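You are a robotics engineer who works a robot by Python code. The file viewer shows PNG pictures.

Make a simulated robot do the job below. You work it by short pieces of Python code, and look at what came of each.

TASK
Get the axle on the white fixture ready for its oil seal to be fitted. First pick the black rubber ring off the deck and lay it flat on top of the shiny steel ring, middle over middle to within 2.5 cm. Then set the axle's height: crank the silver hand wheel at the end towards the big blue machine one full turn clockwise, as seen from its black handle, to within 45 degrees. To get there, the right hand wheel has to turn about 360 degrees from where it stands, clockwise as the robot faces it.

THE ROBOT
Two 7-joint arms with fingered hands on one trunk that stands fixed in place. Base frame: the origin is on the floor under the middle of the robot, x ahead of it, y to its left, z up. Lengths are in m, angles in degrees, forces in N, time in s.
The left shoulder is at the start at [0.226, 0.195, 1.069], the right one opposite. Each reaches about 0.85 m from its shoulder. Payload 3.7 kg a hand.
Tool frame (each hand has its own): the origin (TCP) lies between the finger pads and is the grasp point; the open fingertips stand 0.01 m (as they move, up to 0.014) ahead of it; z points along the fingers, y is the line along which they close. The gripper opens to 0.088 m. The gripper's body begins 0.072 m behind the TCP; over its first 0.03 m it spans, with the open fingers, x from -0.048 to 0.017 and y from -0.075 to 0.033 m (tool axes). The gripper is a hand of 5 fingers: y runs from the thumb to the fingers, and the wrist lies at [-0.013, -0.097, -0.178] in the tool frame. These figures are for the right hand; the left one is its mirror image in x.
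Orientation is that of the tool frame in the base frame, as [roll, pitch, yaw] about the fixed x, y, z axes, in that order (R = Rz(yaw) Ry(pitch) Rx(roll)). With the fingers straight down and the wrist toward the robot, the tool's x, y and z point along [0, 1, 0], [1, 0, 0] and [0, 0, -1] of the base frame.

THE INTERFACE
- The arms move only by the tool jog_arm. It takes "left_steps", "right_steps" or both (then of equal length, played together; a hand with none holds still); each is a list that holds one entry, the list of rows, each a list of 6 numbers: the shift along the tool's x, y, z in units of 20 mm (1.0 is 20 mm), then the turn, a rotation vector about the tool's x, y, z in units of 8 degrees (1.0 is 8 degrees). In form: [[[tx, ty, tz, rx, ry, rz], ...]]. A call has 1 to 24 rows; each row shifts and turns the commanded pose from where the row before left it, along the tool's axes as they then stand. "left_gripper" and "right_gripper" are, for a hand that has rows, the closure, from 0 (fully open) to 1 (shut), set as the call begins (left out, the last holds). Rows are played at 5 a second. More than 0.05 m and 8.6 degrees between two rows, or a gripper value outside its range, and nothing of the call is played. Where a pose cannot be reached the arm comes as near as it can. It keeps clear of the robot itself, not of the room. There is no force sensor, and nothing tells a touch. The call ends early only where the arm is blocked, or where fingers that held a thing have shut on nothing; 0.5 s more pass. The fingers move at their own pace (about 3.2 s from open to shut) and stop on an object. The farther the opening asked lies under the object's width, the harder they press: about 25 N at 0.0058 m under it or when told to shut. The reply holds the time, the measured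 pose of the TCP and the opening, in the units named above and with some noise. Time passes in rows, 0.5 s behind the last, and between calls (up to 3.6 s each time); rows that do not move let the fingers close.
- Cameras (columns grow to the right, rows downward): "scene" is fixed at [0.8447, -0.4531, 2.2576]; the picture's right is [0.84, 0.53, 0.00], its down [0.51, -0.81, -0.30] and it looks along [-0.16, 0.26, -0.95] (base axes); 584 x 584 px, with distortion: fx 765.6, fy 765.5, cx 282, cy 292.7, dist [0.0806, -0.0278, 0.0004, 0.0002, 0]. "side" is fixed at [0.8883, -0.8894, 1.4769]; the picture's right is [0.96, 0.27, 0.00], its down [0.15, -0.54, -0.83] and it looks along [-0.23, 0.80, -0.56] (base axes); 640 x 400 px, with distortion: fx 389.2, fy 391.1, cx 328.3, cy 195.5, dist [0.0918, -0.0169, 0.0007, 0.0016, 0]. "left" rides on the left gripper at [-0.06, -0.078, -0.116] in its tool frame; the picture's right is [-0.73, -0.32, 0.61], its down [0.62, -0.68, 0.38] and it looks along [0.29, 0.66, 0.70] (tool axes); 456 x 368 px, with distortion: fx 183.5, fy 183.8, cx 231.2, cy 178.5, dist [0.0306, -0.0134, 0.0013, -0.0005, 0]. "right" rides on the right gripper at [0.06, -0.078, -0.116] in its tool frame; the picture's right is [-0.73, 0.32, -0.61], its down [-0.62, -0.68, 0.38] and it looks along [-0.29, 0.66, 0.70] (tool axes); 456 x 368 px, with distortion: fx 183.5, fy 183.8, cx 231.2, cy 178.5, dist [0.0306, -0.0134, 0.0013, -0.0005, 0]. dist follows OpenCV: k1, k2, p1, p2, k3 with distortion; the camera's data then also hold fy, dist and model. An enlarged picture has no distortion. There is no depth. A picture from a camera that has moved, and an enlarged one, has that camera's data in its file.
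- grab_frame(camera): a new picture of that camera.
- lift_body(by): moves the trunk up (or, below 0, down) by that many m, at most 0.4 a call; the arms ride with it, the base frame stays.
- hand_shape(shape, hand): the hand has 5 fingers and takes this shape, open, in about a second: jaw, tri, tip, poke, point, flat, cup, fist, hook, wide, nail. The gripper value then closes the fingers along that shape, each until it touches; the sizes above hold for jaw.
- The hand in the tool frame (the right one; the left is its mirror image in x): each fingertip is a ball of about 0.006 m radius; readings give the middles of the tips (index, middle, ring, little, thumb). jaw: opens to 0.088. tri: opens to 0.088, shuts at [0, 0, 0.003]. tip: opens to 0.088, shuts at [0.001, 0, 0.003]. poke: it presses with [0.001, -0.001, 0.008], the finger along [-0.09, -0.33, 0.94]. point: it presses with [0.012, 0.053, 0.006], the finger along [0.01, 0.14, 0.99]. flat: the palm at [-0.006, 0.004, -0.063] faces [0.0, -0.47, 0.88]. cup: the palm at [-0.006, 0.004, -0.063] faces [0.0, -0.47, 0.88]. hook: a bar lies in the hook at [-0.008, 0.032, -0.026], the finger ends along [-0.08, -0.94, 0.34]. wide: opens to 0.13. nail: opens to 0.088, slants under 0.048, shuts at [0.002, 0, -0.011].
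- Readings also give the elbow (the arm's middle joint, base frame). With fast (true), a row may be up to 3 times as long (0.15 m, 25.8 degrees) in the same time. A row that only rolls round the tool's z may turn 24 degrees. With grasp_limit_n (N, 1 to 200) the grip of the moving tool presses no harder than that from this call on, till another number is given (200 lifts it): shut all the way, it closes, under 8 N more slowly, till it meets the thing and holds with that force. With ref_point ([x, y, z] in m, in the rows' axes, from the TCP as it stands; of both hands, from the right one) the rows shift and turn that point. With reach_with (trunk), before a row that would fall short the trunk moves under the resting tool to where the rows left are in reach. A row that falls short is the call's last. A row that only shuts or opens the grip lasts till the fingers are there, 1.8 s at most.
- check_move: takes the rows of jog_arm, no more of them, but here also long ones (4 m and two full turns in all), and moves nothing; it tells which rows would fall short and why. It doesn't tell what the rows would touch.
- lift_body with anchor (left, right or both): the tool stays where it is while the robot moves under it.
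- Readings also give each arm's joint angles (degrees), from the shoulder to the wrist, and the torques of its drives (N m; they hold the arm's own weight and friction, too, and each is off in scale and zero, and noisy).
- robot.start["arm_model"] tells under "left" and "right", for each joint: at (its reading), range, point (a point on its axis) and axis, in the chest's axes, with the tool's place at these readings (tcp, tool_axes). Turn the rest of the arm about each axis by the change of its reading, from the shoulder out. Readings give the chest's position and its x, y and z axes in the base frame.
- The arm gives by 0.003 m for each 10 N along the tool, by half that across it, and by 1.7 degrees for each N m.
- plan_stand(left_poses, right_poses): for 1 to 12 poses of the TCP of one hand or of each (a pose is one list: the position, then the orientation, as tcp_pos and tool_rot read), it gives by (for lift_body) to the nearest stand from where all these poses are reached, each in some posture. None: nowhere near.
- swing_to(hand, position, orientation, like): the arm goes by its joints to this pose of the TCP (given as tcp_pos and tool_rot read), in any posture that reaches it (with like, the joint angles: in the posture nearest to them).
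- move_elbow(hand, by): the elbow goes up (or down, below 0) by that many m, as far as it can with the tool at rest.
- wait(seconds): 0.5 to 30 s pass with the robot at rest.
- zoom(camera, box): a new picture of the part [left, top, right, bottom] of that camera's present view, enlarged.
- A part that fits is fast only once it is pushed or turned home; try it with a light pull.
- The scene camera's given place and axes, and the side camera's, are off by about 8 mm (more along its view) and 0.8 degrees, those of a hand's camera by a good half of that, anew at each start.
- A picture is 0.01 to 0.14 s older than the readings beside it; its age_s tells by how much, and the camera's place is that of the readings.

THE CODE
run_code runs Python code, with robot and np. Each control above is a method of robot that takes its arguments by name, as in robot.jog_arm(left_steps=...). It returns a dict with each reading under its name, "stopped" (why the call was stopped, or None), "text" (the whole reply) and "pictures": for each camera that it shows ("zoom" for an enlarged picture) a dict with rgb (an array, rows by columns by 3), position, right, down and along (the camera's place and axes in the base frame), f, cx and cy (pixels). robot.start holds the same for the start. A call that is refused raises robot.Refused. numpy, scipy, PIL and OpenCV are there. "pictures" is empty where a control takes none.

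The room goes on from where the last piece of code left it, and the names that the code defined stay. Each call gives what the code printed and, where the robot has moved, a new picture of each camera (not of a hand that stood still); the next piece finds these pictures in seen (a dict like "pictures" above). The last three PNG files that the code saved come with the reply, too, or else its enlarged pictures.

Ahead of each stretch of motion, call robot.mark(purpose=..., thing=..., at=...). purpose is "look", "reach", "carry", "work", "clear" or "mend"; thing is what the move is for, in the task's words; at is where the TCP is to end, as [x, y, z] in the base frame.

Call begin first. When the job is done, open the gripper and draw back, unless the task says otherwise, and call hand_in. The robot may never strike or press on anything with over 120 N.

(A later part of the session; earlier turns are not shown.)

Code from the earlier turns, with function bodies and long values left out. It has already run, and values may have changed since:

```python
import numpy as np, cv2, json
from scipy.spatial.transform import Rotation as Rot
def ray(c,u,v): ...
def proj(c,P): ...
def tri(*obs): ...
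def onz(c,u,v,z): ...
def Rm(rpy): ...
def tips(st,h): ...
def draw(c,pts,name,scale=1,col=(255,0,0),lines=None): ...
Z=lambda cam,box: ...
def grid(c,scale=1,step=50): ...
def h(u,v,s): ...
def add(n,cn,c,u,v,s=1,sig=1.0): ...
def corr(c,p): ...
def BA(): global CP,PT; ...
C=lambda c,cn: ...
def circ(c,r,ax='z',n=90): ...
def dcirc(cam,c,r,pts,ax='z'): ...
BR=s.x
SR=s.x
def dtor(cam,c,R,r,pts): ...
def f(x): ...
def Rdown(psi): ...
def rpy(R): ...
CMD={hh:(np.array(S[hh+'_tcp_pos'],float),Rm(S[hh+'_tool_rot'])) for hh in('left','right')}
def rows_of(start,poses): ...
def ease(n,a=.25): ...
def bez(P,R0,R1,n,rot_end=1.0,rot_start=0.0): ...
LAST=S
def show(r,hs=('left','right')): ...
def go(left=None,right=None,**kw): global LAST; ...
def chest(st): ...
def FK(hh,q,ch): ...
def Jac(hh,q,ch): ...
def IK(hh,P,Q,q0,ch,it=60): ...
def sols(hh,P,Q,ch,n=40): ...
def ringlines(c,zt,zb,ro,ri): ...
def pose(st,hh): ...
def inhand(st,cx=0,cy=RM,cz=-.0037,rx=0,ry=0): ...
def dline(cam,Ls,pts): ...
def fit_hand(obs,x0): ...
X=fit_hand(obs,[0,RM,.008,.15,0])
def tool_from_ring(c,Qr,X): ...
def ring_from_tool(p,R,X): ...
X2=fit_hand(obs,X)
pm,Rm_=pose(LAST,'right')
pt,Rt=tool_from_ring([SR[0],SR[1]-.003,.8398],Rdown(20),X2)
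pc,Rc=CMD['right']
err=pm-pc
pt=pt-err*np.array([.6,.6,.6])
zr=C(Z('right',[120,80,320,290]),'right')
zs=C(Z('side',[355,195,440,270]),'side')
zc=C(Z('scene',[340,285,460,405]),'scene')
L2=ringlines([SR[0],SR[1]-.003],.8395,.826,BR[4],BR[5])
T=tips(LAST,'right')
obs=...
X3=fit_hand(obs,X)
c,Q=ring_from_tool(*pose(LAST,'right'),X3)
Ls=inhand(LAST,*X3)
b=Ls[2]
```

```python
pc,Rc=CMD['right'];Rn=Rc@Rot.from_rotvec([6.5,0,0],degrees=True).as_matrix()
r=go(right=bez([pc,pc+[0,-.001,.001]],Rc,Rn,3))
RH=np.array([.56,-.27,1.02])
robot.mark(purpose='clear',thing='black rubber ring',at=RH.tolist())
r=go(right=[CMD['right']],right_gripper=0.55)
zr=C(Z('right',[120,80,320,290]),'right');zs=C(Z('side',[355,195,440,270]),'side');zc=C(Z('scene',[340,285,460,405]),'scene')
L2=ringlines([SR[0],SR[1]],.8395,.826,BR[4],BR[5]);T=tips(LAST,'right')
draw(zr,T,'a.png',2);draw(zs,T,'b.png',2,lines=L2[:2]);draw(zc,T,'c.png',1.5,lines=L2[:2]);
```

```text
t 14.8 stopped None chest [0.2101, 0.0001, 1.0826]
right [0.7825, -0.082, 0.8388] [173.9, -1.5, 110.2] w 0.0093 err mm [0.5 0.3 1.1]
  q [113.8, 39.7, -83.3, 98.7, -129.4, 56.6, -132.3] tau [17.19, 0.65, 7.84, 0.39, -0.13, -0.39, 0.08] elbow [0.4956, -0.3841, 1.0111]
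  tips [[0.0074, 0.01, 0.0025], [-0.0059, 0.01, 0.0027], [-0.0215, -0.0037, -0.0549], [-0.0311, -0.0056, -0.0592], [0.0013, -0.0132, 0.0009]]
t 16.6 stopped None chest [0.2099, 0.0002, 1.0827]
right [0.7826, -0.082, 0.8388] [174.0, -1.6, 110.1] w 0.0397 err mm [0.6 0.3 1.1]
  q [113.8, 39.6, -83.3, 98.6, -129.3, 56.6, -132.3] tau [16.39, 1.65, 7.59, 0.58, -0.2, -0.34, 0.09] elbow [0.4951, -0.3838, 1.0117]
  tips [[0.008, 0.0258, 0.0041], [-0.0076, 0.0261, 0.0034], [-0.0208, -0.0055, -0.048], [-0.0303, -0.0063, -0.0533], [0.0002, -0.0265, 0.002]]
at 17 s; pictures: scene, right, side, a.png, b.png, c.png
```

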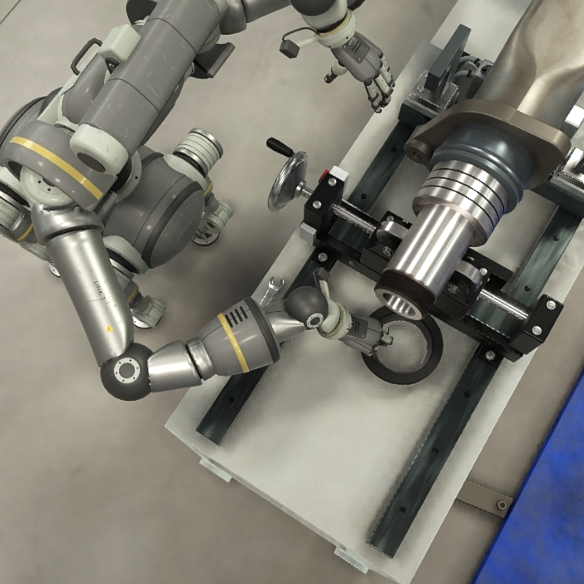

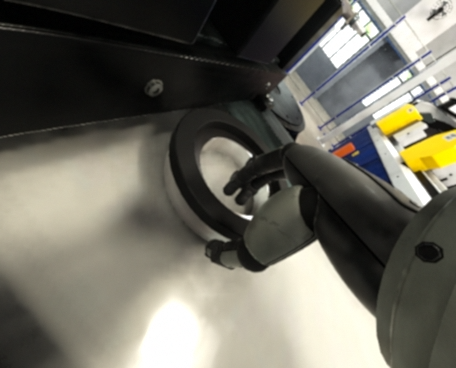

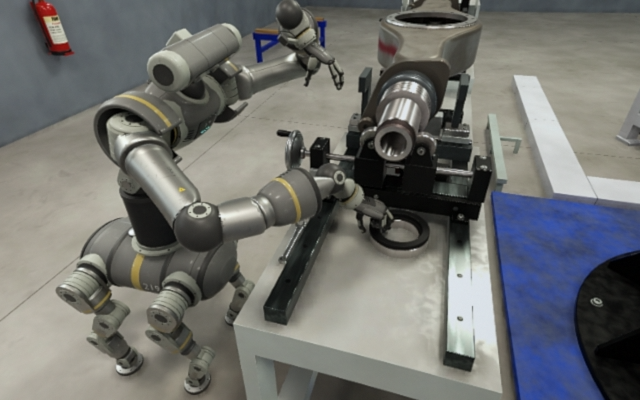

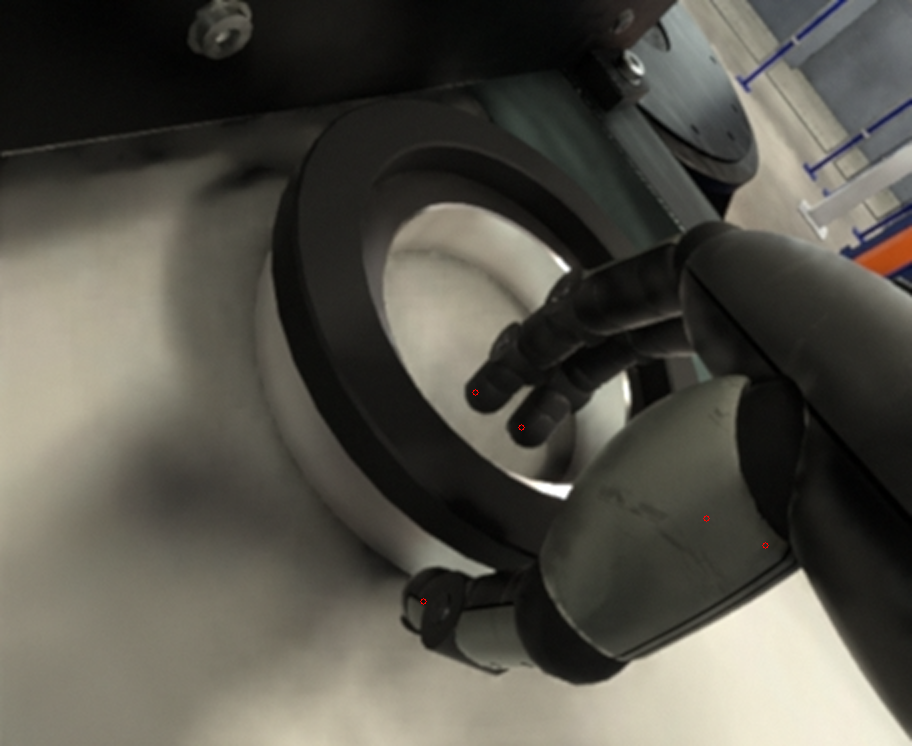

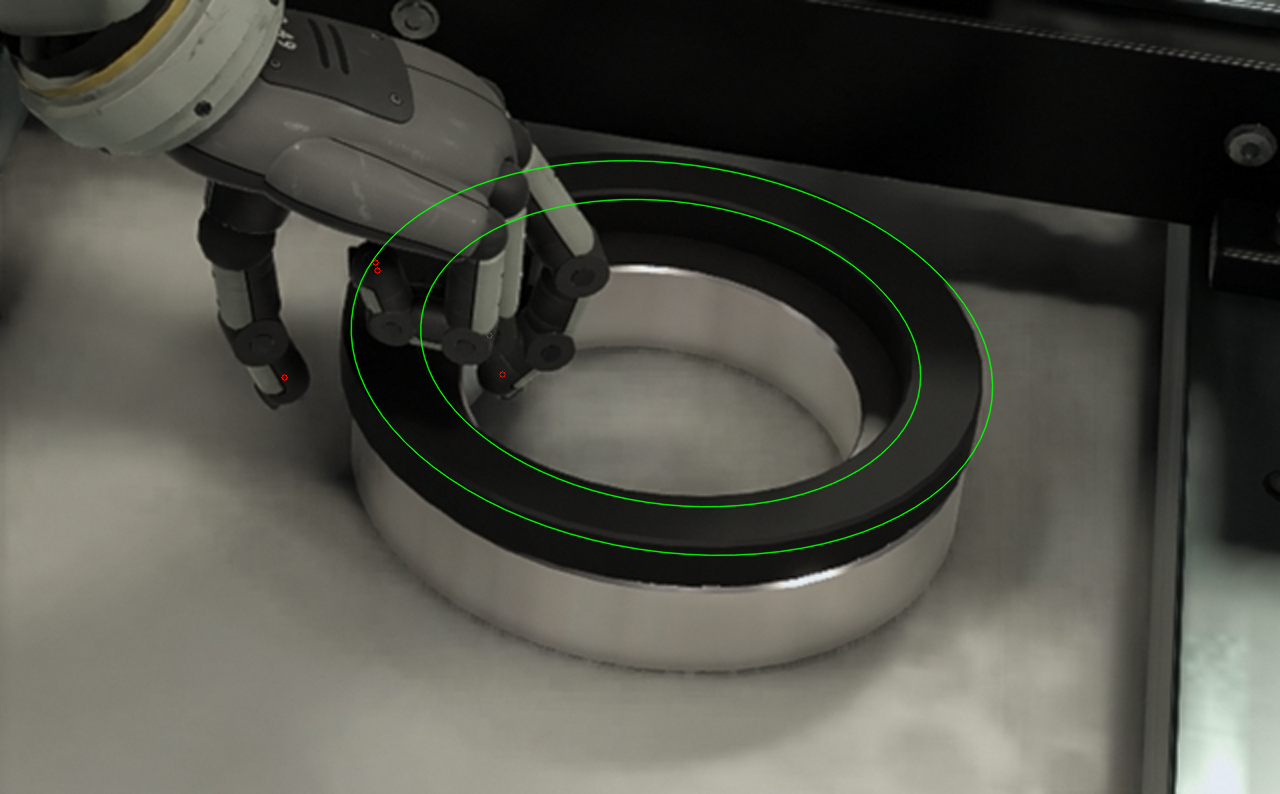

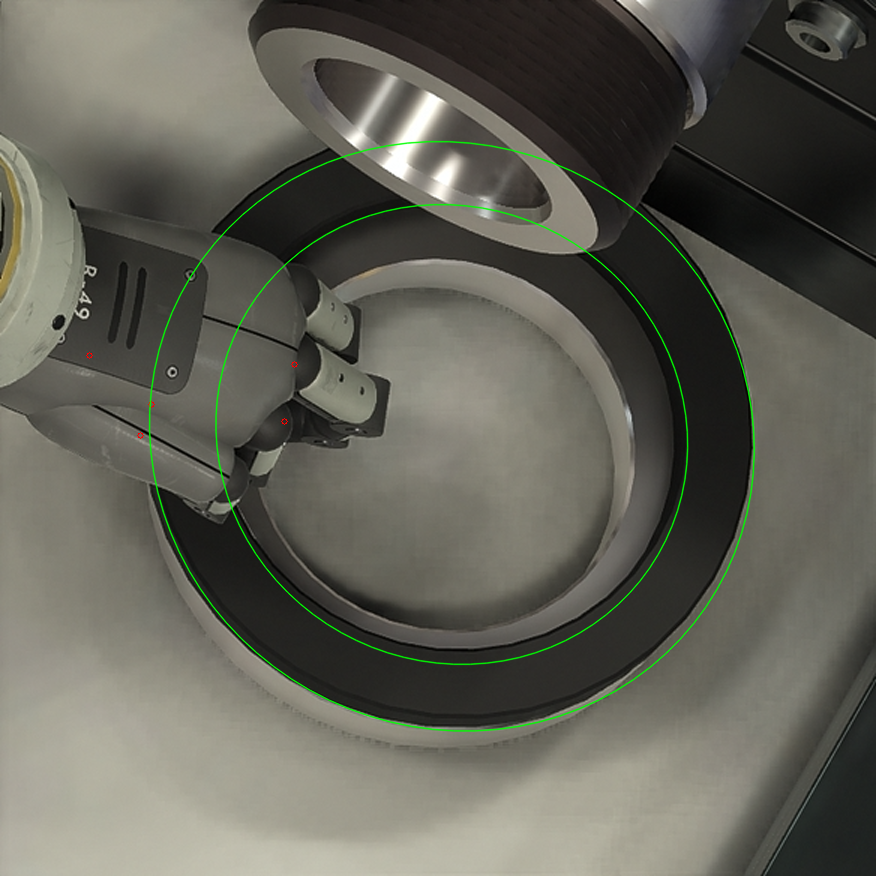

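```python
AX=np.array([0.0641,0.9535]);H0=np.array([0.0990,0.9892]);RC=np.linalg.norm(H0-AX)
# angle as seen by the robot (looking along +x): 0 = up, positive = clockwise (towards -y)
A0=np.degrees(np.arctan2(-(H0[0]-AX[0]),H0[1]-AX[1]));print(RC,A0)
def hpos(a,x=0.475,r=None):
    r=RC if r is None else r;a=np.radians(a);return np.array([x,AX[0]-r*np.sin(a),AX[1]+r*np.cos(a)])
def chest_at(deg):
    t=np.radians(deg);return np.array([.35*np.sin(t),0,.8024+.35*np.cos(t)]),Rot.from_rotvec([0,t,0]).as_matrix()
def Rhook(hh,phi):
    s=1 if hh=='left' else -1
    return Rot.from_rotvec([-s*phi,0,0],degrees=True).as_matrix()@Rdown(-90*s)
for bow in(36.9,20,0):
  ch=chest_at(bow)
  for hh in('left',):
    s=1 if hh=='left' else -1
    for phi in(-20,0,25,50,70):
        Q=Rhook(hh,phi);P=hpos(A0,r=0)-Q@np.array([s*.022,.02,-.04])
        ss=[(q,pts) for q,pts in sols(hh,P,Q,ch,30) if q[0]>0 and q[2]<30 and q[2]>-120]
        print(bow,hh,phi)
        for sg in(-1,1):
            s2=[a for a in ss if a[0][5]*sg>0]
            for q,pts in s2[::max(1,len(s2)//2)]: print('   ',q.round(0),'elbow',pts[3].round(2),'w',pts[5].round(2))
```

```text
0.04992494366546643 -44.350783825367735
36.9 left -20
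36.9 left 0
36.9 left 25
36.9 left 50
    [  40.  -14.   19.  141.   94. -115.  -38.] elbow [0.27 0.13 0.75] w [0.47 0.24 0.95]
    [ 40.  57. -20. 141. 123. -41. -62.] elbow [0.27 0.47 0.88] w [0.47 0.24 0.95]
    [ 76.  74. -63. 141. 157. -26. -94.] elbow [0.31 0.51 0.99] w [0.47 0.24 0.95]
    [ 40. -14.  19. 141. -86. 115. 142.] elbow [0.27 0.12 0.75] w [0.47 0.24 0.95]
    [103.  76. -92. 141.  -5.  24.  69.] elbow [0.33 0.51 1.02] w [0.47 0.24 0.95]
36.9 left 70
    [  34.  -23.   22.  135.  102. -110.  -47.] elbow [0.24 0.08 0.76] w [0.47 0.23 0.89]
    [ 38.  55. -29. 135. 155. -39. -98.] elbow [0.26 0.46 0.87] w [0.47 0.23 0.89]
    [ 34. -23.  22. 135. -78. 110. 133.] elbow [0.24 0.08 0.76] w [0.47 0.23 0.89]
    [ 50.  63. -44. 135.  -8.  36.  64.] elbow [0.28 0.48 0.91] w [0.47 0.23 0.89]
    [ 105.   70. -106.  135.   30.   40.   26.] elbow [0.36 0.5  1.01] w [0.47 0.23 0.89]
20 left -20
    [  70.   35.  -44.  128.   78. -108.  -13.] elbow [0.37 0.37 0.96] w [0.47 0.13 1.12]
    [ 83.  43. -60. 128.  85. -93. -11.] elbow [0.38 0.4  1.02] w [0.47 0.13 1.12]
    [ 85.  44. -62. 128.  85. -92. -11.] elbow [0.38 0.41 1.03] w [0.47 0.13 1.12]
20 left 0
    [  46.   19.  -14.  129.   72. -115.  -28.] elbow [0.31 0.3  0.85] w [0.47 0.18 1.09]
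    [  49.   28.  -20.  129.   77. -105.  -26.] elbow [0.31 0.34 0.88] w [0.47 0.18 1.09]
    [  46.   19.  -14.  129. -108.  115.  152.] elbow [0.31 0.3  0.85] w [0.47 0.18 1.09]
    [ 80.  55. -62. 129. -88.  68. 158.] elbow [0.33 0.45 1.03] w [0.47 0.18 1.09]
    [ 121.   57. -109.  129.  -76.   44.  154.] elbow [0.34 0.46 1.15] w [0.47 0.18 1.09]
20 left 25
    [  34.    4.    4.  127.   77. -112.  -43.] elbow [0.25 0.22 0.81] w [0.47 0.23 1.03]
    [ 44.  47. -28. 127.  98. -65. -41.] elbow [0.26 0.43 0.92] w [0.47 0.23 1.03]
    [ 38.  36. -17. 127. -88.  78. 140.] elbow [0.25 0.38 0.87] w [0.47 0.23 1.03]
    [ 98.  65. -95. 127. -53.  31. 120.] elbow [0.3  0.48 1.09] w [0.47 0.23 1.03]
20 left 50
    [ 26.   2.   8. 120.  93. -98. -54.] elbow [0.2  0.21 0.8 ] w [0.47 0.24 0.95]
    [ 44.  55. -42. 120. 137. -43. -80.] elbow [0.24 0.46 0.94] w [0.47 0.24 0.95]
    [ 26.   3.   7. 120. -86.  97. 126.] elbow [0.2  0.21 0.8 ] w [0.47 0.24 0.95]
    [ 28.  35. -15. 120. -67.  63. 118.] elbow [0.21 0.38 0.85] w [0.47 0.24 0.95]
    [  92.   64. -102.  120.    5.   33.   58.] elbow [0.3  0.48 1.07] w [0.47 0.24 0.95]
20 left 70
    [ 21.  14.  -4. 113. 118. -75. -71.] elbow [0.17 0.27 0.8 ] w [0.47 0.23 0.89]
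    [  39.   50.  -44.  113.  163.  -47. -108.] elbow [0.23 0.44 0.91] w [0.47 0.23 0.89]
    [  83.   59. -101.  113. -154.  -49. -146.] elbow [0.31 0.46 1.03] w [0.47 0.23 0.89]
    [ 21.  17.  -6. 113. -60.  72. 107.] elbow [0.17 0.29 0.81] w [0.47 0.23 0.89]
    [ 27. -22.  25. 113. -85. 113. 120.] elbow [0.21 0.08 0.82] w [0.47 0.23 0.89]
    [ 69.  59. -84. 113.  15.  47.  44.] elbow [0.29 0.46 1.  ] w [0.47 0.23 0.89]
0 left -20
    [ 76.  39. -76. 102.  88. -82. -29.] elbow [0.29 0.38 1.09] w [0.47 0.13 1.12]
    [  48.   21.  -34.  102. -117.  113.  143.] elbow [0.27 0.3  0.96] w [0.47 0.13 1.12]
    [ 83.  39. -85. 102. -87.  76. 151.] elbow [0.29 0.38 1.12] w [0.47 0.13 1.12]
0 left 0
    [  35.   10.  -11.  102.   59. -115.  -49.] elbow [0.23 0.25 0.9 ] w [0.47 0.18 1.09]
    [ 44.  30. -35. 102.  79. -92. -41.] elbow [0.24 0.35 0.96] w [0.47 0.18 1.09]
    [ 78.  46. -84. 102. 105. -60. -42.] elbow [0.27 0.42 1.1 ] w [0.47 0.18 1.09]
0 left 25
    [  28.   -4.    9.   99.   63. -115.  -61.] elbow [0.2  0.18 0.87] w [0.47 0.23 1.03]
    [ 75.  51. -91.  99. 139. -42. -74.] elbow [0.25 0.43 1.09] w [0.47 0.23 1.03]
    [ 37.  36. -35.  99. -79.  71. 125.] elbow [0.21 0.38 0.95] w [0.47 0.23 1.03]
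    [  82.   51. -101.   99.  -33.   39.  100.] elbow [0.25 0.43 1.12] w [0.47 0.23 1.03]
    [  96.   47. -120.   99.  -13.   35.   84.] elbow [0.27 0.42 1.16] w [0.47 0.23 1.03]
0 left 50
    [ 25.  24. -18.  91. 112. -74. -71.] elbow [0.17 0.32 0.88] w [0.47 0.24 0.95]
    [  81.   47. -112.   91. -164.  -48. -126.] elbow [0.26 0.42 1.1 ] w [0.47 0.24 0.95]
    [  86.   46. -120.   91. -157.  -49. -131.] elbow [0.27 0.42 1.12] w [0.47 0.24 0.95]
    [ 35.  39. -42.  91. -46.  58.  98.] elbow [0.19 0.39 0.94] w [0.47 0.24 0.95]
    [ 39.  42. -50.  91. -40.  55.  94.] elbow [0.2  0.4  0.96] w [0.47 0.24 0.95]
    [ 61.  49. -83.  91. -10.  47.  73.] elbow [0.23 0.43 1.04] w [0.47 0.24 0.95]
0 left 70
    [  26.  -17.   30.   83.   85. -112.  -73.] elbow [0.18 0.11 0.87] w [0.47 0.23 0.89]
    [  75.   42. -115.   83. -144.  -66. -143.] elbow [0.28 0.4  1.07] w [0.47 0.23 0.89]
    [  76.   41. -116.   83. -144.  -66. -143.] elbow [0.28 0.39 1.07] w [0.47 0.23 0.89]
    [ 48.  43. -71.  83.   2.  59.  61.] elbow [0.22 0.4  0.98] w [0.47 0.23 0.89]
    [ 59.  44. -89.  83.  16.  60.  51.] elbow [0.24 0.41 1.02] w [0.47 0.23 0.89]
at 17 s; pictures: none, as the robot has not moved
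```

```python
RH=np.array([.58,-.35,.94]);pc,Rc=CMD['right']
robot.mark(purpose='clear',thing='black rubber ring',at=RH.tolist())
path=bez([pc,pc+[0,0,.07],pc+[-.02,-.04,.11],RH],Rc,Rdown(0),13,1.0,.15)
print([p.round(3).tolist() for p,_ in path[:6]])
c=robot.check_move(right_steps=[rows_of(CMD['right'],path)]);print(c['text'])
if 'short' not in c['text']:
    r=go(right=path,right_gripper=0.0)
for phi in(0,15,30):
    Q=Rhook('left',phi)
    ps=[list(map(float,np.r_[hpos(a)-Q@np.array([.022,.02,-.04]),rpy(Q)])) for a in range(0,360,45)]
    print(phi,robot.plan_stand(left_poses=ps)['text'])
```

```text
[[0.782, -0.082, 0.844], [0.781, -0.084, 0.862], [0.774, -0.095, 0.889], [0.756, -0.121, 0.913], [0.734, -0.151, 0.926], [0.711, -0.182, 0.933]]
every row is in reach
right fingertips at the last pose, as now bent (base frame): [[0.606, -0.343, 0.936], [0.606, -0.358, 0.937], [0.574, -0.372, 0.987], [0.574, -0.382, 0.993], [0.553, -0.351, 0.938]]
t 19.6 stopped None chest [0.2099, 0.0002, 1.0827]
right [0.5799, -0.352, 0.9373] [179.9, 0.2, 90.0] w 0.0818 err mm [-0.1 -2.  -2.7]
  q [118.0, 95.4, -71.9, 133.0, -106.9, 67.4, -138.4] tau [4.83, 1.96, 6.68, -1.72, -0.09, -0.28, 0.0] elbow [0.2235, -0.5284, 1.0813]
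  tips [[0.0077, 0.0505, 0.0015], [-0.0075, 0.0497, 0.0029], [-0.0208, -0.0055, -0.048], [-0.0303, -0.007, -0.0521], [0.0011, -0.0499, 0.0008]]
0 by: 0.1
15 by: 0.1
30 by: 0.1
at 20 s; pictures: scene, right, side
```

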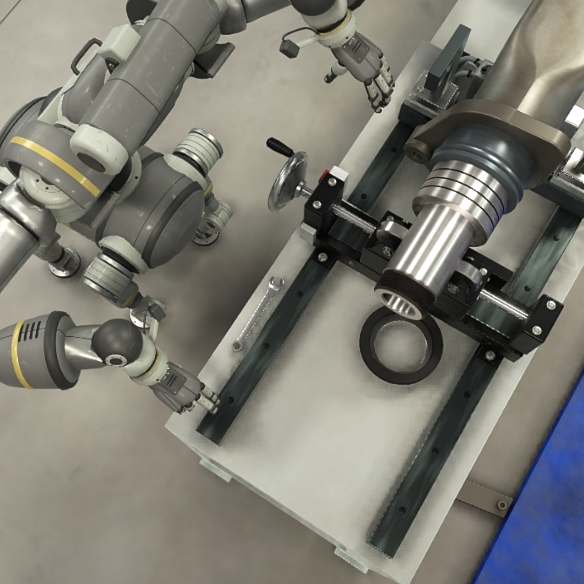

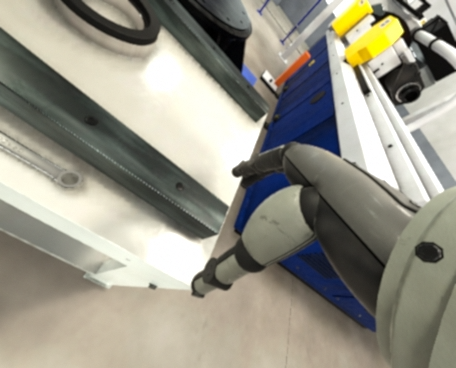

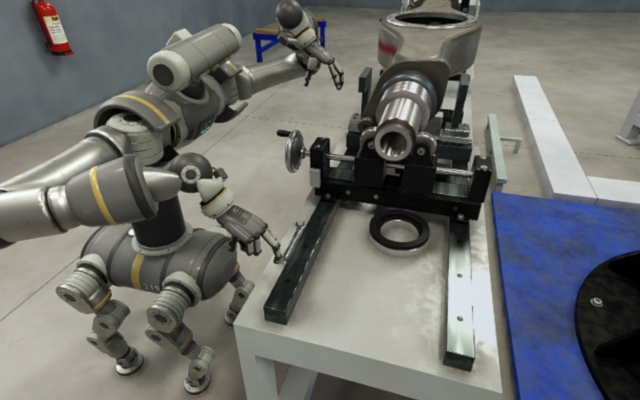

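```python
Q=Rhook('left',10)
robot.mark(purpose='reach',thing='black handle of the silver hand wheel',at=(hpos(A0)-Q@np.array([.022,.02,-.04])).tolist())
r=robot.lift_body(by=0.1,anchor='both');LAST=r;show(r);print(r['chest axes'],r['trunk travel left (down, up)'])
r=robot.hand_shape(shape='hook',hand='left');LAST=r;show(r,['left']);print(r['text'])
T=tips(LAST,'left')
zs=C(Z('side',[275,25,365,100]),'side');zc=C(Z('scene',[300,15,410,125]),'scene');zl=C(Z('left',[60,60,340,340]),'left')
draw(zl,T,'a.png',2);draw(zs,T,'b.png',2);draw(zc,T,'c.png',1.5);
```

```text
t 22.4 stopped None chest [0.1239, -0.0001, 1.1834]
left [0.5644, 0.1981, 1.105] [-179.7, 0.0, 90.0] w 0.0876 err mm [-0.1  0.7 -1.7]
  q [99.9, 58.2, -59.3, 126.2, 67.0, -95.5, 60.6] tau [13.83, 1.02, 6.58, 0.12, -0.35, 0.09, 0.07] elbow [0.3402, 0.4629, 1.1664]
  tips [[-0.0044, 0.0493, 0.0027], [0.0091, 0.0498, 0.0034], [0.023, 0.0501, -0.0009], [0.0363, 0.0477, -0.0165], [0.0002, -0.0504, 0.0012]]
right [0.5806, -0.3515, 0.9376] [-179.7, -0.2, 90.0] w 0.0818 err mm [ 0.6 -1.5 -2.4]
  q [101.6, 81.1, -94.2, 116.6, -121.6, 52.8, -133.3] tau [9.17, 2.48, 7.55, 0.08, -0.08, -0.15, 0.07] elbow [0.2205, -0.5196, 1.1663]
  tips [[0.0077, 0.0505, 0.0015], [-0.0075, 0.0497, 0.0029], [-0.0208, -0.0055, -0.048], [-0.0303, -0.007, -0.0521], [0.0011, -0.0499, 0.0008]]
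[[0.9517, 0.0, -0.3072], [0.0, 1.0, 0.0], [0.3072, 0.0, 0.9517]] [-0.198, 0.218]
t 24.1 stopped None chest [0.1221, -0.0002, 1.184]
left [0.5635, 0.1979, 1.1069] [180.0, 0.0, 90.0] w 0.0402 err mm [-1.   0.5  0.2]
  q [100.0, 58.2, -59.2, 126.2, 67.0, -95.5, 60.6] tau [13.34, 0.65, 6.37, -0.13, -0.42, 0.19, 0.03] elbow [0.3391, 0.4616, 1.1658]
  tips [[-0.007, 0.0303, -0.0117], [0.0093, 0.035, -0.0065], [0.024, 0.0303, -0.012], [0.0401, 0.0208, -0.0243], [-0.0408, 0.0418, -0.0363]]
time_s: 24.1
left_tcp_pos: [0.5635, 0.1979, 1.1069]
left_tool_rot: [180.0, 0.0, 90.0]
left_grip_width: 0.0402
left_shape: hook
left_fingertips: [[-0.007, 0.0303, -0.0117], [0.0093, 0.035, -0.0065], [0.024, 0.0303, -0.012], [0.0401, 0.0208, -0.0243], [-0.0408, 0.0418, -0.0363]]
left_joint angles: [100.0, 58.2, -59.2, 126.2, 67.0, -95.5, 60.6]
left_joint torques: [13.34, 0.65, 6.37, -0.13, -0.42, 0.19, 0.03]
left_elbow: [0.3391, 0.4616, 1.1658]
right_tcp_pos: [0.5799, -0.353, 0.9393]
right_tool_rot: [-179.8, -0.2, 90.0]
right_grip_width: 0.0818
right_shape: tri
right_fingertips: [[0.0077, 0.0505, 0.0015], [-0.0075, 0.0497, 0.0029], [-0.0208, -0.0055, -0.048], [-0.0303, -0.007, -0.0521], [0.0011, -0.0499, 0.0008]]
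right_joint angles: [101.6, 81.2, -94.2, 116.7, -121.6, 52.9, -133.3]
right_joint torques: [8.76, 1.78, 7.44, -0.26, -0.13, -0.3, 0.08]
right_elbow: [0.2205, -0.5196, 1.1663]
trunk travel left (down, up): [-0.198, 0.218]
chest position: [0.1221, -0.0002, 1.184]
chest axes: [[0.952, 0.0, -0.3062], [0.0, 1.0, 0.0], [0.3062, 0.0, 0.952]]
at 25 s; pictures: scene, left, side, a.png, b.png, c.png
```

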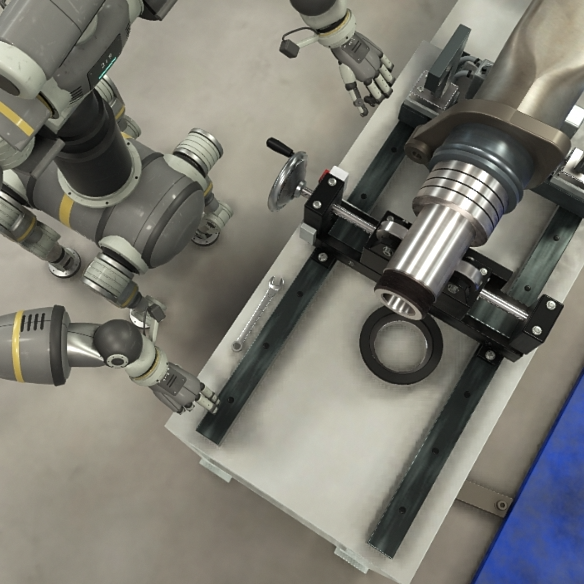

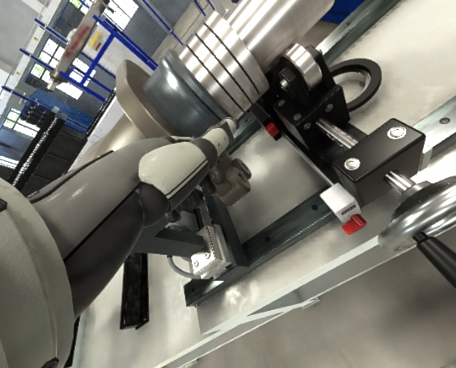

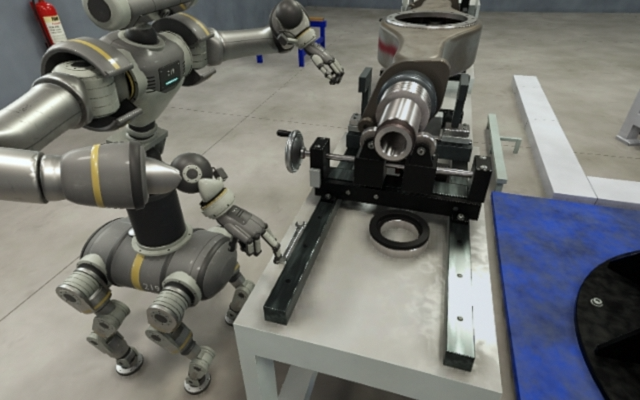

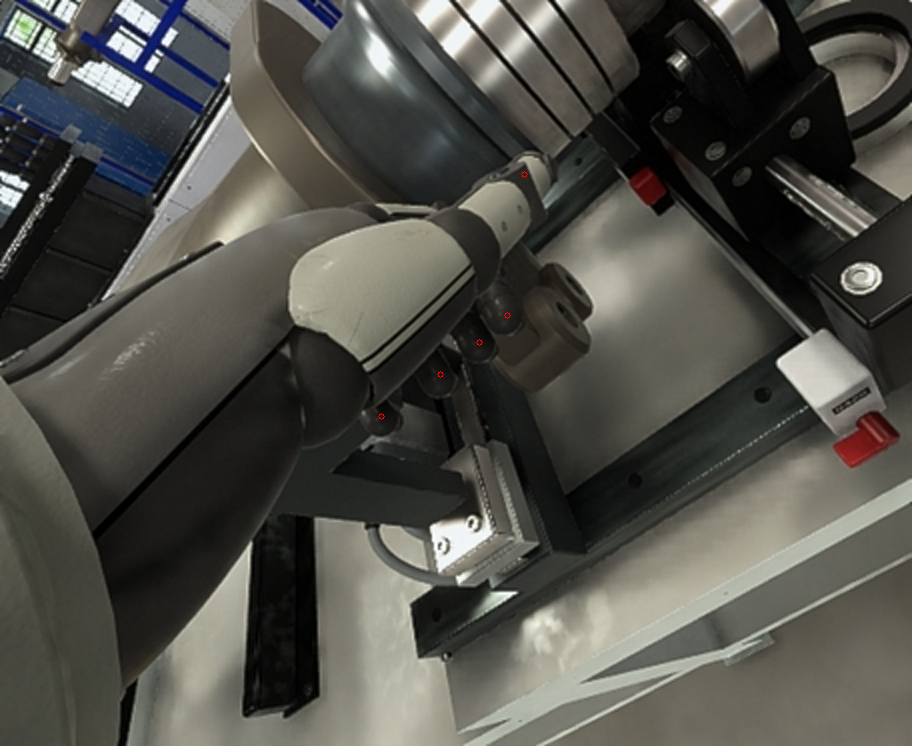

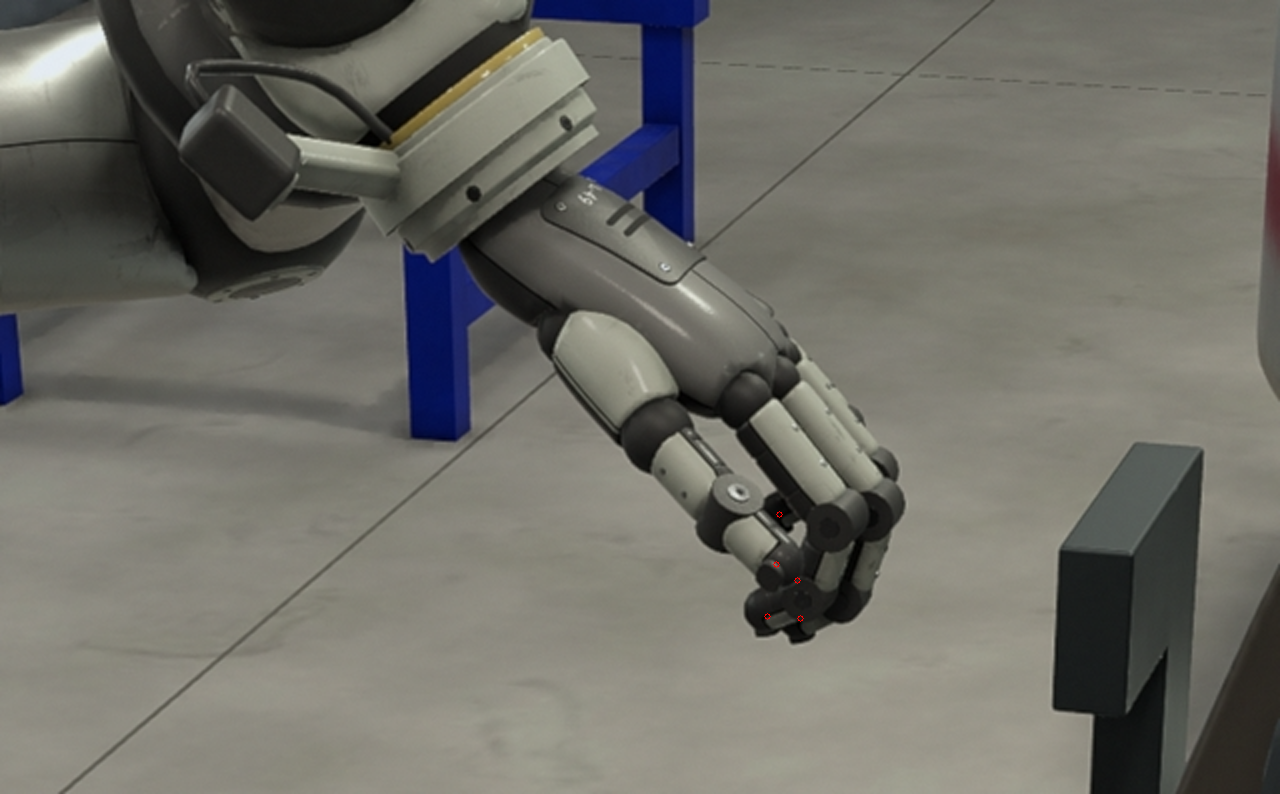

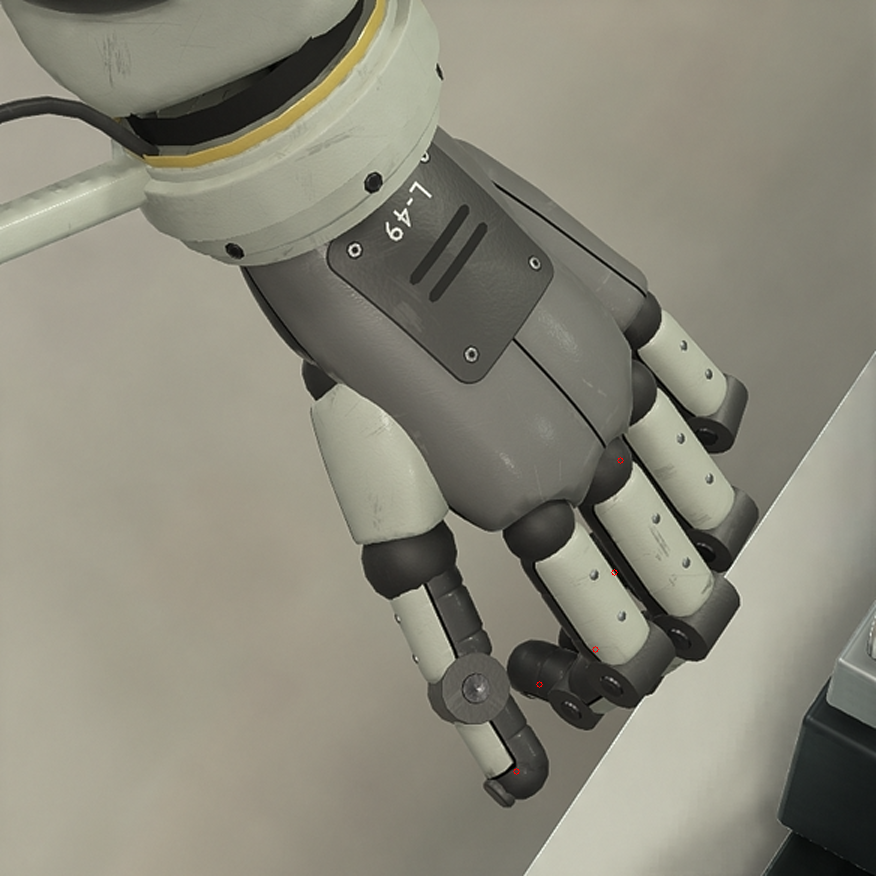

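```python
pL,RL=pose(LAST,'left')
for nm,a,b in [('iMCP',(744,396),(540,530)),('iPIP',(828,527),(612,686)),('iDIP',(799,599),(572,710)),('itip',(764,611),(535,668)),('thumbIP',(738,492),(476,688)),('thtip',(782,563),(518,768)),('mMCP',(776,375),(600,472))]:
    P,e=tri((zs,*h(*a,2)),(zc,*h(*b,1.5)));print(nm,(RL.T@(P-pL)).round(4),e)
FING=[[(-.011,.022,-.064),(-.009,.046,-.035),(-.008,.040,-.015),(-.007,.030,-.012)],
      [(.007,.026,-.061),(.008,.052,-.031),(.009,.046,-.010),(.009,.035,-.0065)],
      [(.024,.022,-.064),(.024,.046,-.035),(.024,.040,-.015),(.024,.030,-.012)],
      [(.041,.015,-.067),(.041,.035,-.044),(.041,.030,-.027),(.040,.021,-.024)]]
HP=np.vstack([np.linspace(f[i],f[i+1],5) for f in FING for i in range(3)])
def clear(p,R,a=A0):
    W=p+HP@R.T;hp=hpos(a)
    dh=np.hypot(np.linalg.norm(W[:,1:]-hp[1:],axis=1),np.maximum(0,.455-W[:,0]))-.010-.007
    rr=np.linalg.norm(W[:,1:]-AX,axis=1);dw=np.hypot(np.maximum(0,rr-.0526),W[:,0]-.5177)-.0097-.009
    return round(dh.min(),4),round(dw.min(),4)
QH=Rhook('left',10);OFF=np.array([.023,.010,-.046])
GH=hpos(A0)-QH@OFF;print(GH)
pc,Rc=CMD['left']
PRE=GH+QH@np.array([-.003,.012,-.014])
reachL=bez([pc,[.44,.11,1.12],PRE+[-.004,-.03,.06],PRE],Rc,QH,17,.88)
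for p,R in reachL: print(p.round(3),clear(p,R))
print(clear(GH,QH),np.abs(np.linalg.norm(np.array(rows_of(CMD['left'],reachL))[:,3:],axis=1)).max()*8)
print(robot.check_move(left_steps=[rows_of(CMD['left'],reachL)])['text'])
print(robot.check_move(left_steps=[rows_of(CMD['left'],reachL[::2]+[(hpos(A0+a)-QH@OFF,QH) for a in range(0,361,30)])])['text'])
q=LAST['left_joint angles'];ch=chest(LAST)
for p,R in reachL+[(hpos(A0+a)-QH@OFF,QH) for a in range(0,361,30)]:
    q,e=IK('left',p,R,q,ch);print(q.round(0),round(e,4),FK('left',q,ch)[2][3].round(2))
```

```text
iMCP [-0.0099  0.0251 -0.0692] [0.0003, 0.0003]
iPIP [-0.0152  0.0489 -0.039 ] [0.0001, 0.0001]
iDIP [-0.0128  0.0406 -0.0188] [0.0001, 0.0001]
itip [-0.0044  0.0282 -0.012 ] [0.0004, 0.0004]
thumbIP [-0.0379  0.0299 -0.053 ] [0.001, 0.001]
thtip [-0.04    0.0424 -0.0365] [0.0007, 0.0007]
mMCP [ 0.0072  0.0289 -0.0704] [0.0002, 0.0002]
[0.452      0.10086026 0.94216236]
[0.563 0.196 1.107] (np.float64(0.1407), np.float64(0.1529))
[0.557 0.192 1.107] (np.float64(0.1381), np.float64(0.1476))
[0.547 0.184 1.108] (np.float64(0.1338), np.float64(0.139))
[0.533 0.174 1.108] (np.float64(0.1277), np.float64(0.1274))
[0.517 0.161 1.105] (np.float64(0.1194), np.float64(0.1142))
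[0.502 0.147 1.101] (np.float64(0.1092), np.float64(0.1021))
[0.487 0.134 1.094] (np.float64(0.0985), np.float64(0.0881))
[0.475 0.121 1.084] (np.float64(0.0874), np.float64(0.0746))
[0.464 0.108 1.071] (np.float64(0.0758), np.float64(0.0623))
[0.457 0.098 1.055] (np.float64(0.0641), np.float64(0.0518))
[0.451 0.089 1.037] (np.float64(0.052), np.float64(0.0389))
[0.448 0.084 1.017] (np.float64(0.0406), np.float64(0.0273))
[0.448 0.083 0.996] (np.float64(0.0289), np.float64(0.0152))
[0.448 0.084 0.979] (np.float64(0.0184), np.float64(0.0106))
[0.448 0.088 0.967] (np.float64(0.0113), np.float64(0.0096))
[0.449 0.09  0.96 ] (np.float64(0.0082), np.float64(0.0091))
[0.449 0.091 0.958] (np.float64(0.0074), np.float64(0.009))
(np.float64(0.0008), np.float64(0.006)) 8.059730081662426
every row is in reach
left fingertips at the last pose, as now bent (base frame): [[0.441, 0.067, 0.977], [0.457, 0.063, 0.973], [0.472, 0.069, 0.976], [0.487, 0.079, 0.987], [0.407, 0.058, 1.0]]
every row is in reach
left fingertips at the last pose, as now bent (base frame): [[0.444, 0.076, 0.961], [0.46, 0.073, 0.957], [0.475, 0.078, 0.96], [0.49, 0.088, 0.971], [0.41, 0.067, 0.984]]
[100.  58. -59. 127.  67. -95.  60.] 0.0 [0.34 0.46 1.17]
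[ 99.  59. -59. 128.  68. -94.  59.] 0.0002 [0.33 0.47 1.17]
[ 99.  60. -58. 130.  70. -91.  56.] 0.0 [0.33 0.47 1.16]
[ 98.  61. -56. 132.  73. -88.  52.] 0.0 [0.32 0.48 1.16]
[ 97.  63. -55. 134.  76. -83.  46.] 0.0 [0.32 0.48 1.16]
[ 95.  64. -54. 136.  79. -79.  41.] 0.0 [0.31 0.48 1.16]
[ 93.  64. -54. 138.  82. -74.  35.] 0.0 [0.31 0.48 1.15]
[ 91.  65. -54. 139.  84. -70.  28.] 0.0 [0.3  0.49 1.15]
[ 88.  65. -55. 139.  86. -66.  20.] 0.0 [0.3  0.48 1.14]
[ 85.  64. -56. 139.  88. -63.  11.] 0.0 [0.3  0.48 1.13]
[ 83.  63. -57. 138.  91. -60.   1.] 0.0 [0.3  0.48 1.12]
[ 80.  62. -58. 135.  95. -58. -11.] 0.0 [0.31 0.48 1.11]
[ 77.  61. -59. 132.  99. -58. -24.] 0.0 [0.31 0.47 1.1 ]
[ 75.  61. -60. 131. 100. -58. -30.] 0.0 [0.3  0.47 1.09]
[ 73.  61. -61. 130.  99. -57. -32.] 0.0 [0.3  0.47 1.09]
[ 72.  62. -61. 130.  99. -56. -33.] 0.0001 [0.3  0.48 1.08]
[ 72.  62. -61. 130.  99. -56. -33.] 0.0 [0.3  0.48 1.08]
[ 70.  63. -62. 128. 100. -55. -37.] 0.0 [0.29 0.48 1.08]
[ 73.  59. -62. 129.  97. -56. -31.] 0.0 [0.31 0.47 1.08]
[ 74.  55. -64. 129.  92. -56. -26.] 0.0 [0.33 0.45 1.07]
[ 73.  51. -66. 128.  88. -56. -23.] 0.0 [0.34 0.44 1.06]
[ 71.  48. -68. 126.  84. -54. -23.] 0.0 [0.34 0.43 1.04]
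[ 69.  48. -70. 125.  82. -52. -25.] 0.0 [0.34 0.42 1.03]
[ 66.  50. -70. 123.  83. -50. -30.] 0.0 [0.32 0.43 1.03]
[ 65.  54. -70. 122.  86. -48. -35.] 0.0 [0.31 0.45 1.03]
[ 64.  58. -69. 122.  90. -48. -41.] 0.0 [0.29 0.46 1.05]
[ 64.  62. -67. 123.  95. -49. -44.] 0.0 [0.28 0.47 1.06]
[ 66.  64. -65. 125.  99. -51. -45.] 0.0 [0.27 0.48 1.07]
[ 68.  65. -64. 127. 101. -53. -42.] 0.0 [0.28 0.49 1.08]
[ 71.  63. -63. 128. 100. -54. -37.] 0.0 [0.29 0.48 1.09]
at 27 s; pictures: scene, side
```

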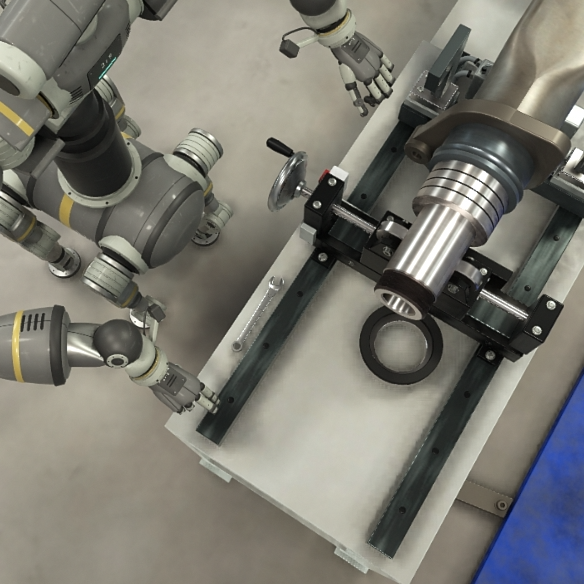

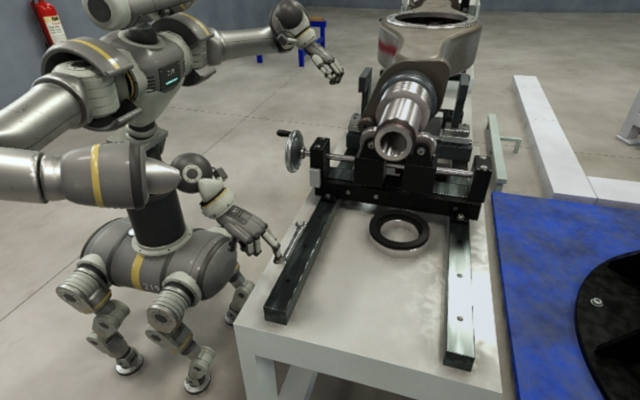

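```python
robot.mark(purpose='reach',thing='black handle of the silver hand wheel',at=GH.tolist())
r=go(left=reachL)
def hlines(a):
    hp=hpos(a);return [np.array([[.451,*hp[1:]],[.508,*hp[1:]]]),circ([.458,*hp[1:]],.0105,'x'),circ([.501,*hp[1:]],.008,'x'),circ([.5177,*AX],.0526,'x')]
def look(a):
    global zs,zc,zl
    T=tips(LAST,'left')
    zs=C(Z('side',[250,105,330,185]),'side');zc=C(Z('scene',[215,100,335,220]),'scene');zl=C(Z('left',[60,130,300,368]),'left')
    L=hlines(a) if a is not None else None
    draw(zl,T,'a.png',2,lines=L);draw(zs,T,'b.png',2,lines=L);draw(zc,T,'c.png',1.5,lines=L)
look(A0)
```

```text
t 30.6 stopped None chest [0.1218, -0.0002, 1.1843]
left [0.4494, 0.0926, 0.9578] [169.7, 0.1, -0.1] w 0.0399 err mm [ 0.4  1.1 -0.2]
  q [70.6, 61.7, -59.5, 129.7, 99.3, -56.9, -33.4] tau [11.29, 4.21, 6.3, 2.21, 0.37, 0.34, 0.02] elbow [0.2948, 0.4749, 1.0821]
  tips [[-0.0072, 0.0279, -0.0137], [0.0093, 0.0312, -0.0082], [0.0241, 0.0258, -0.0125], [0.0393, 0.0181, -0.0256], [-0.0415, 0.0413, -0.0356]]
at 31 s; pictures: scene, left, side, a.png, b.png, c.png
```

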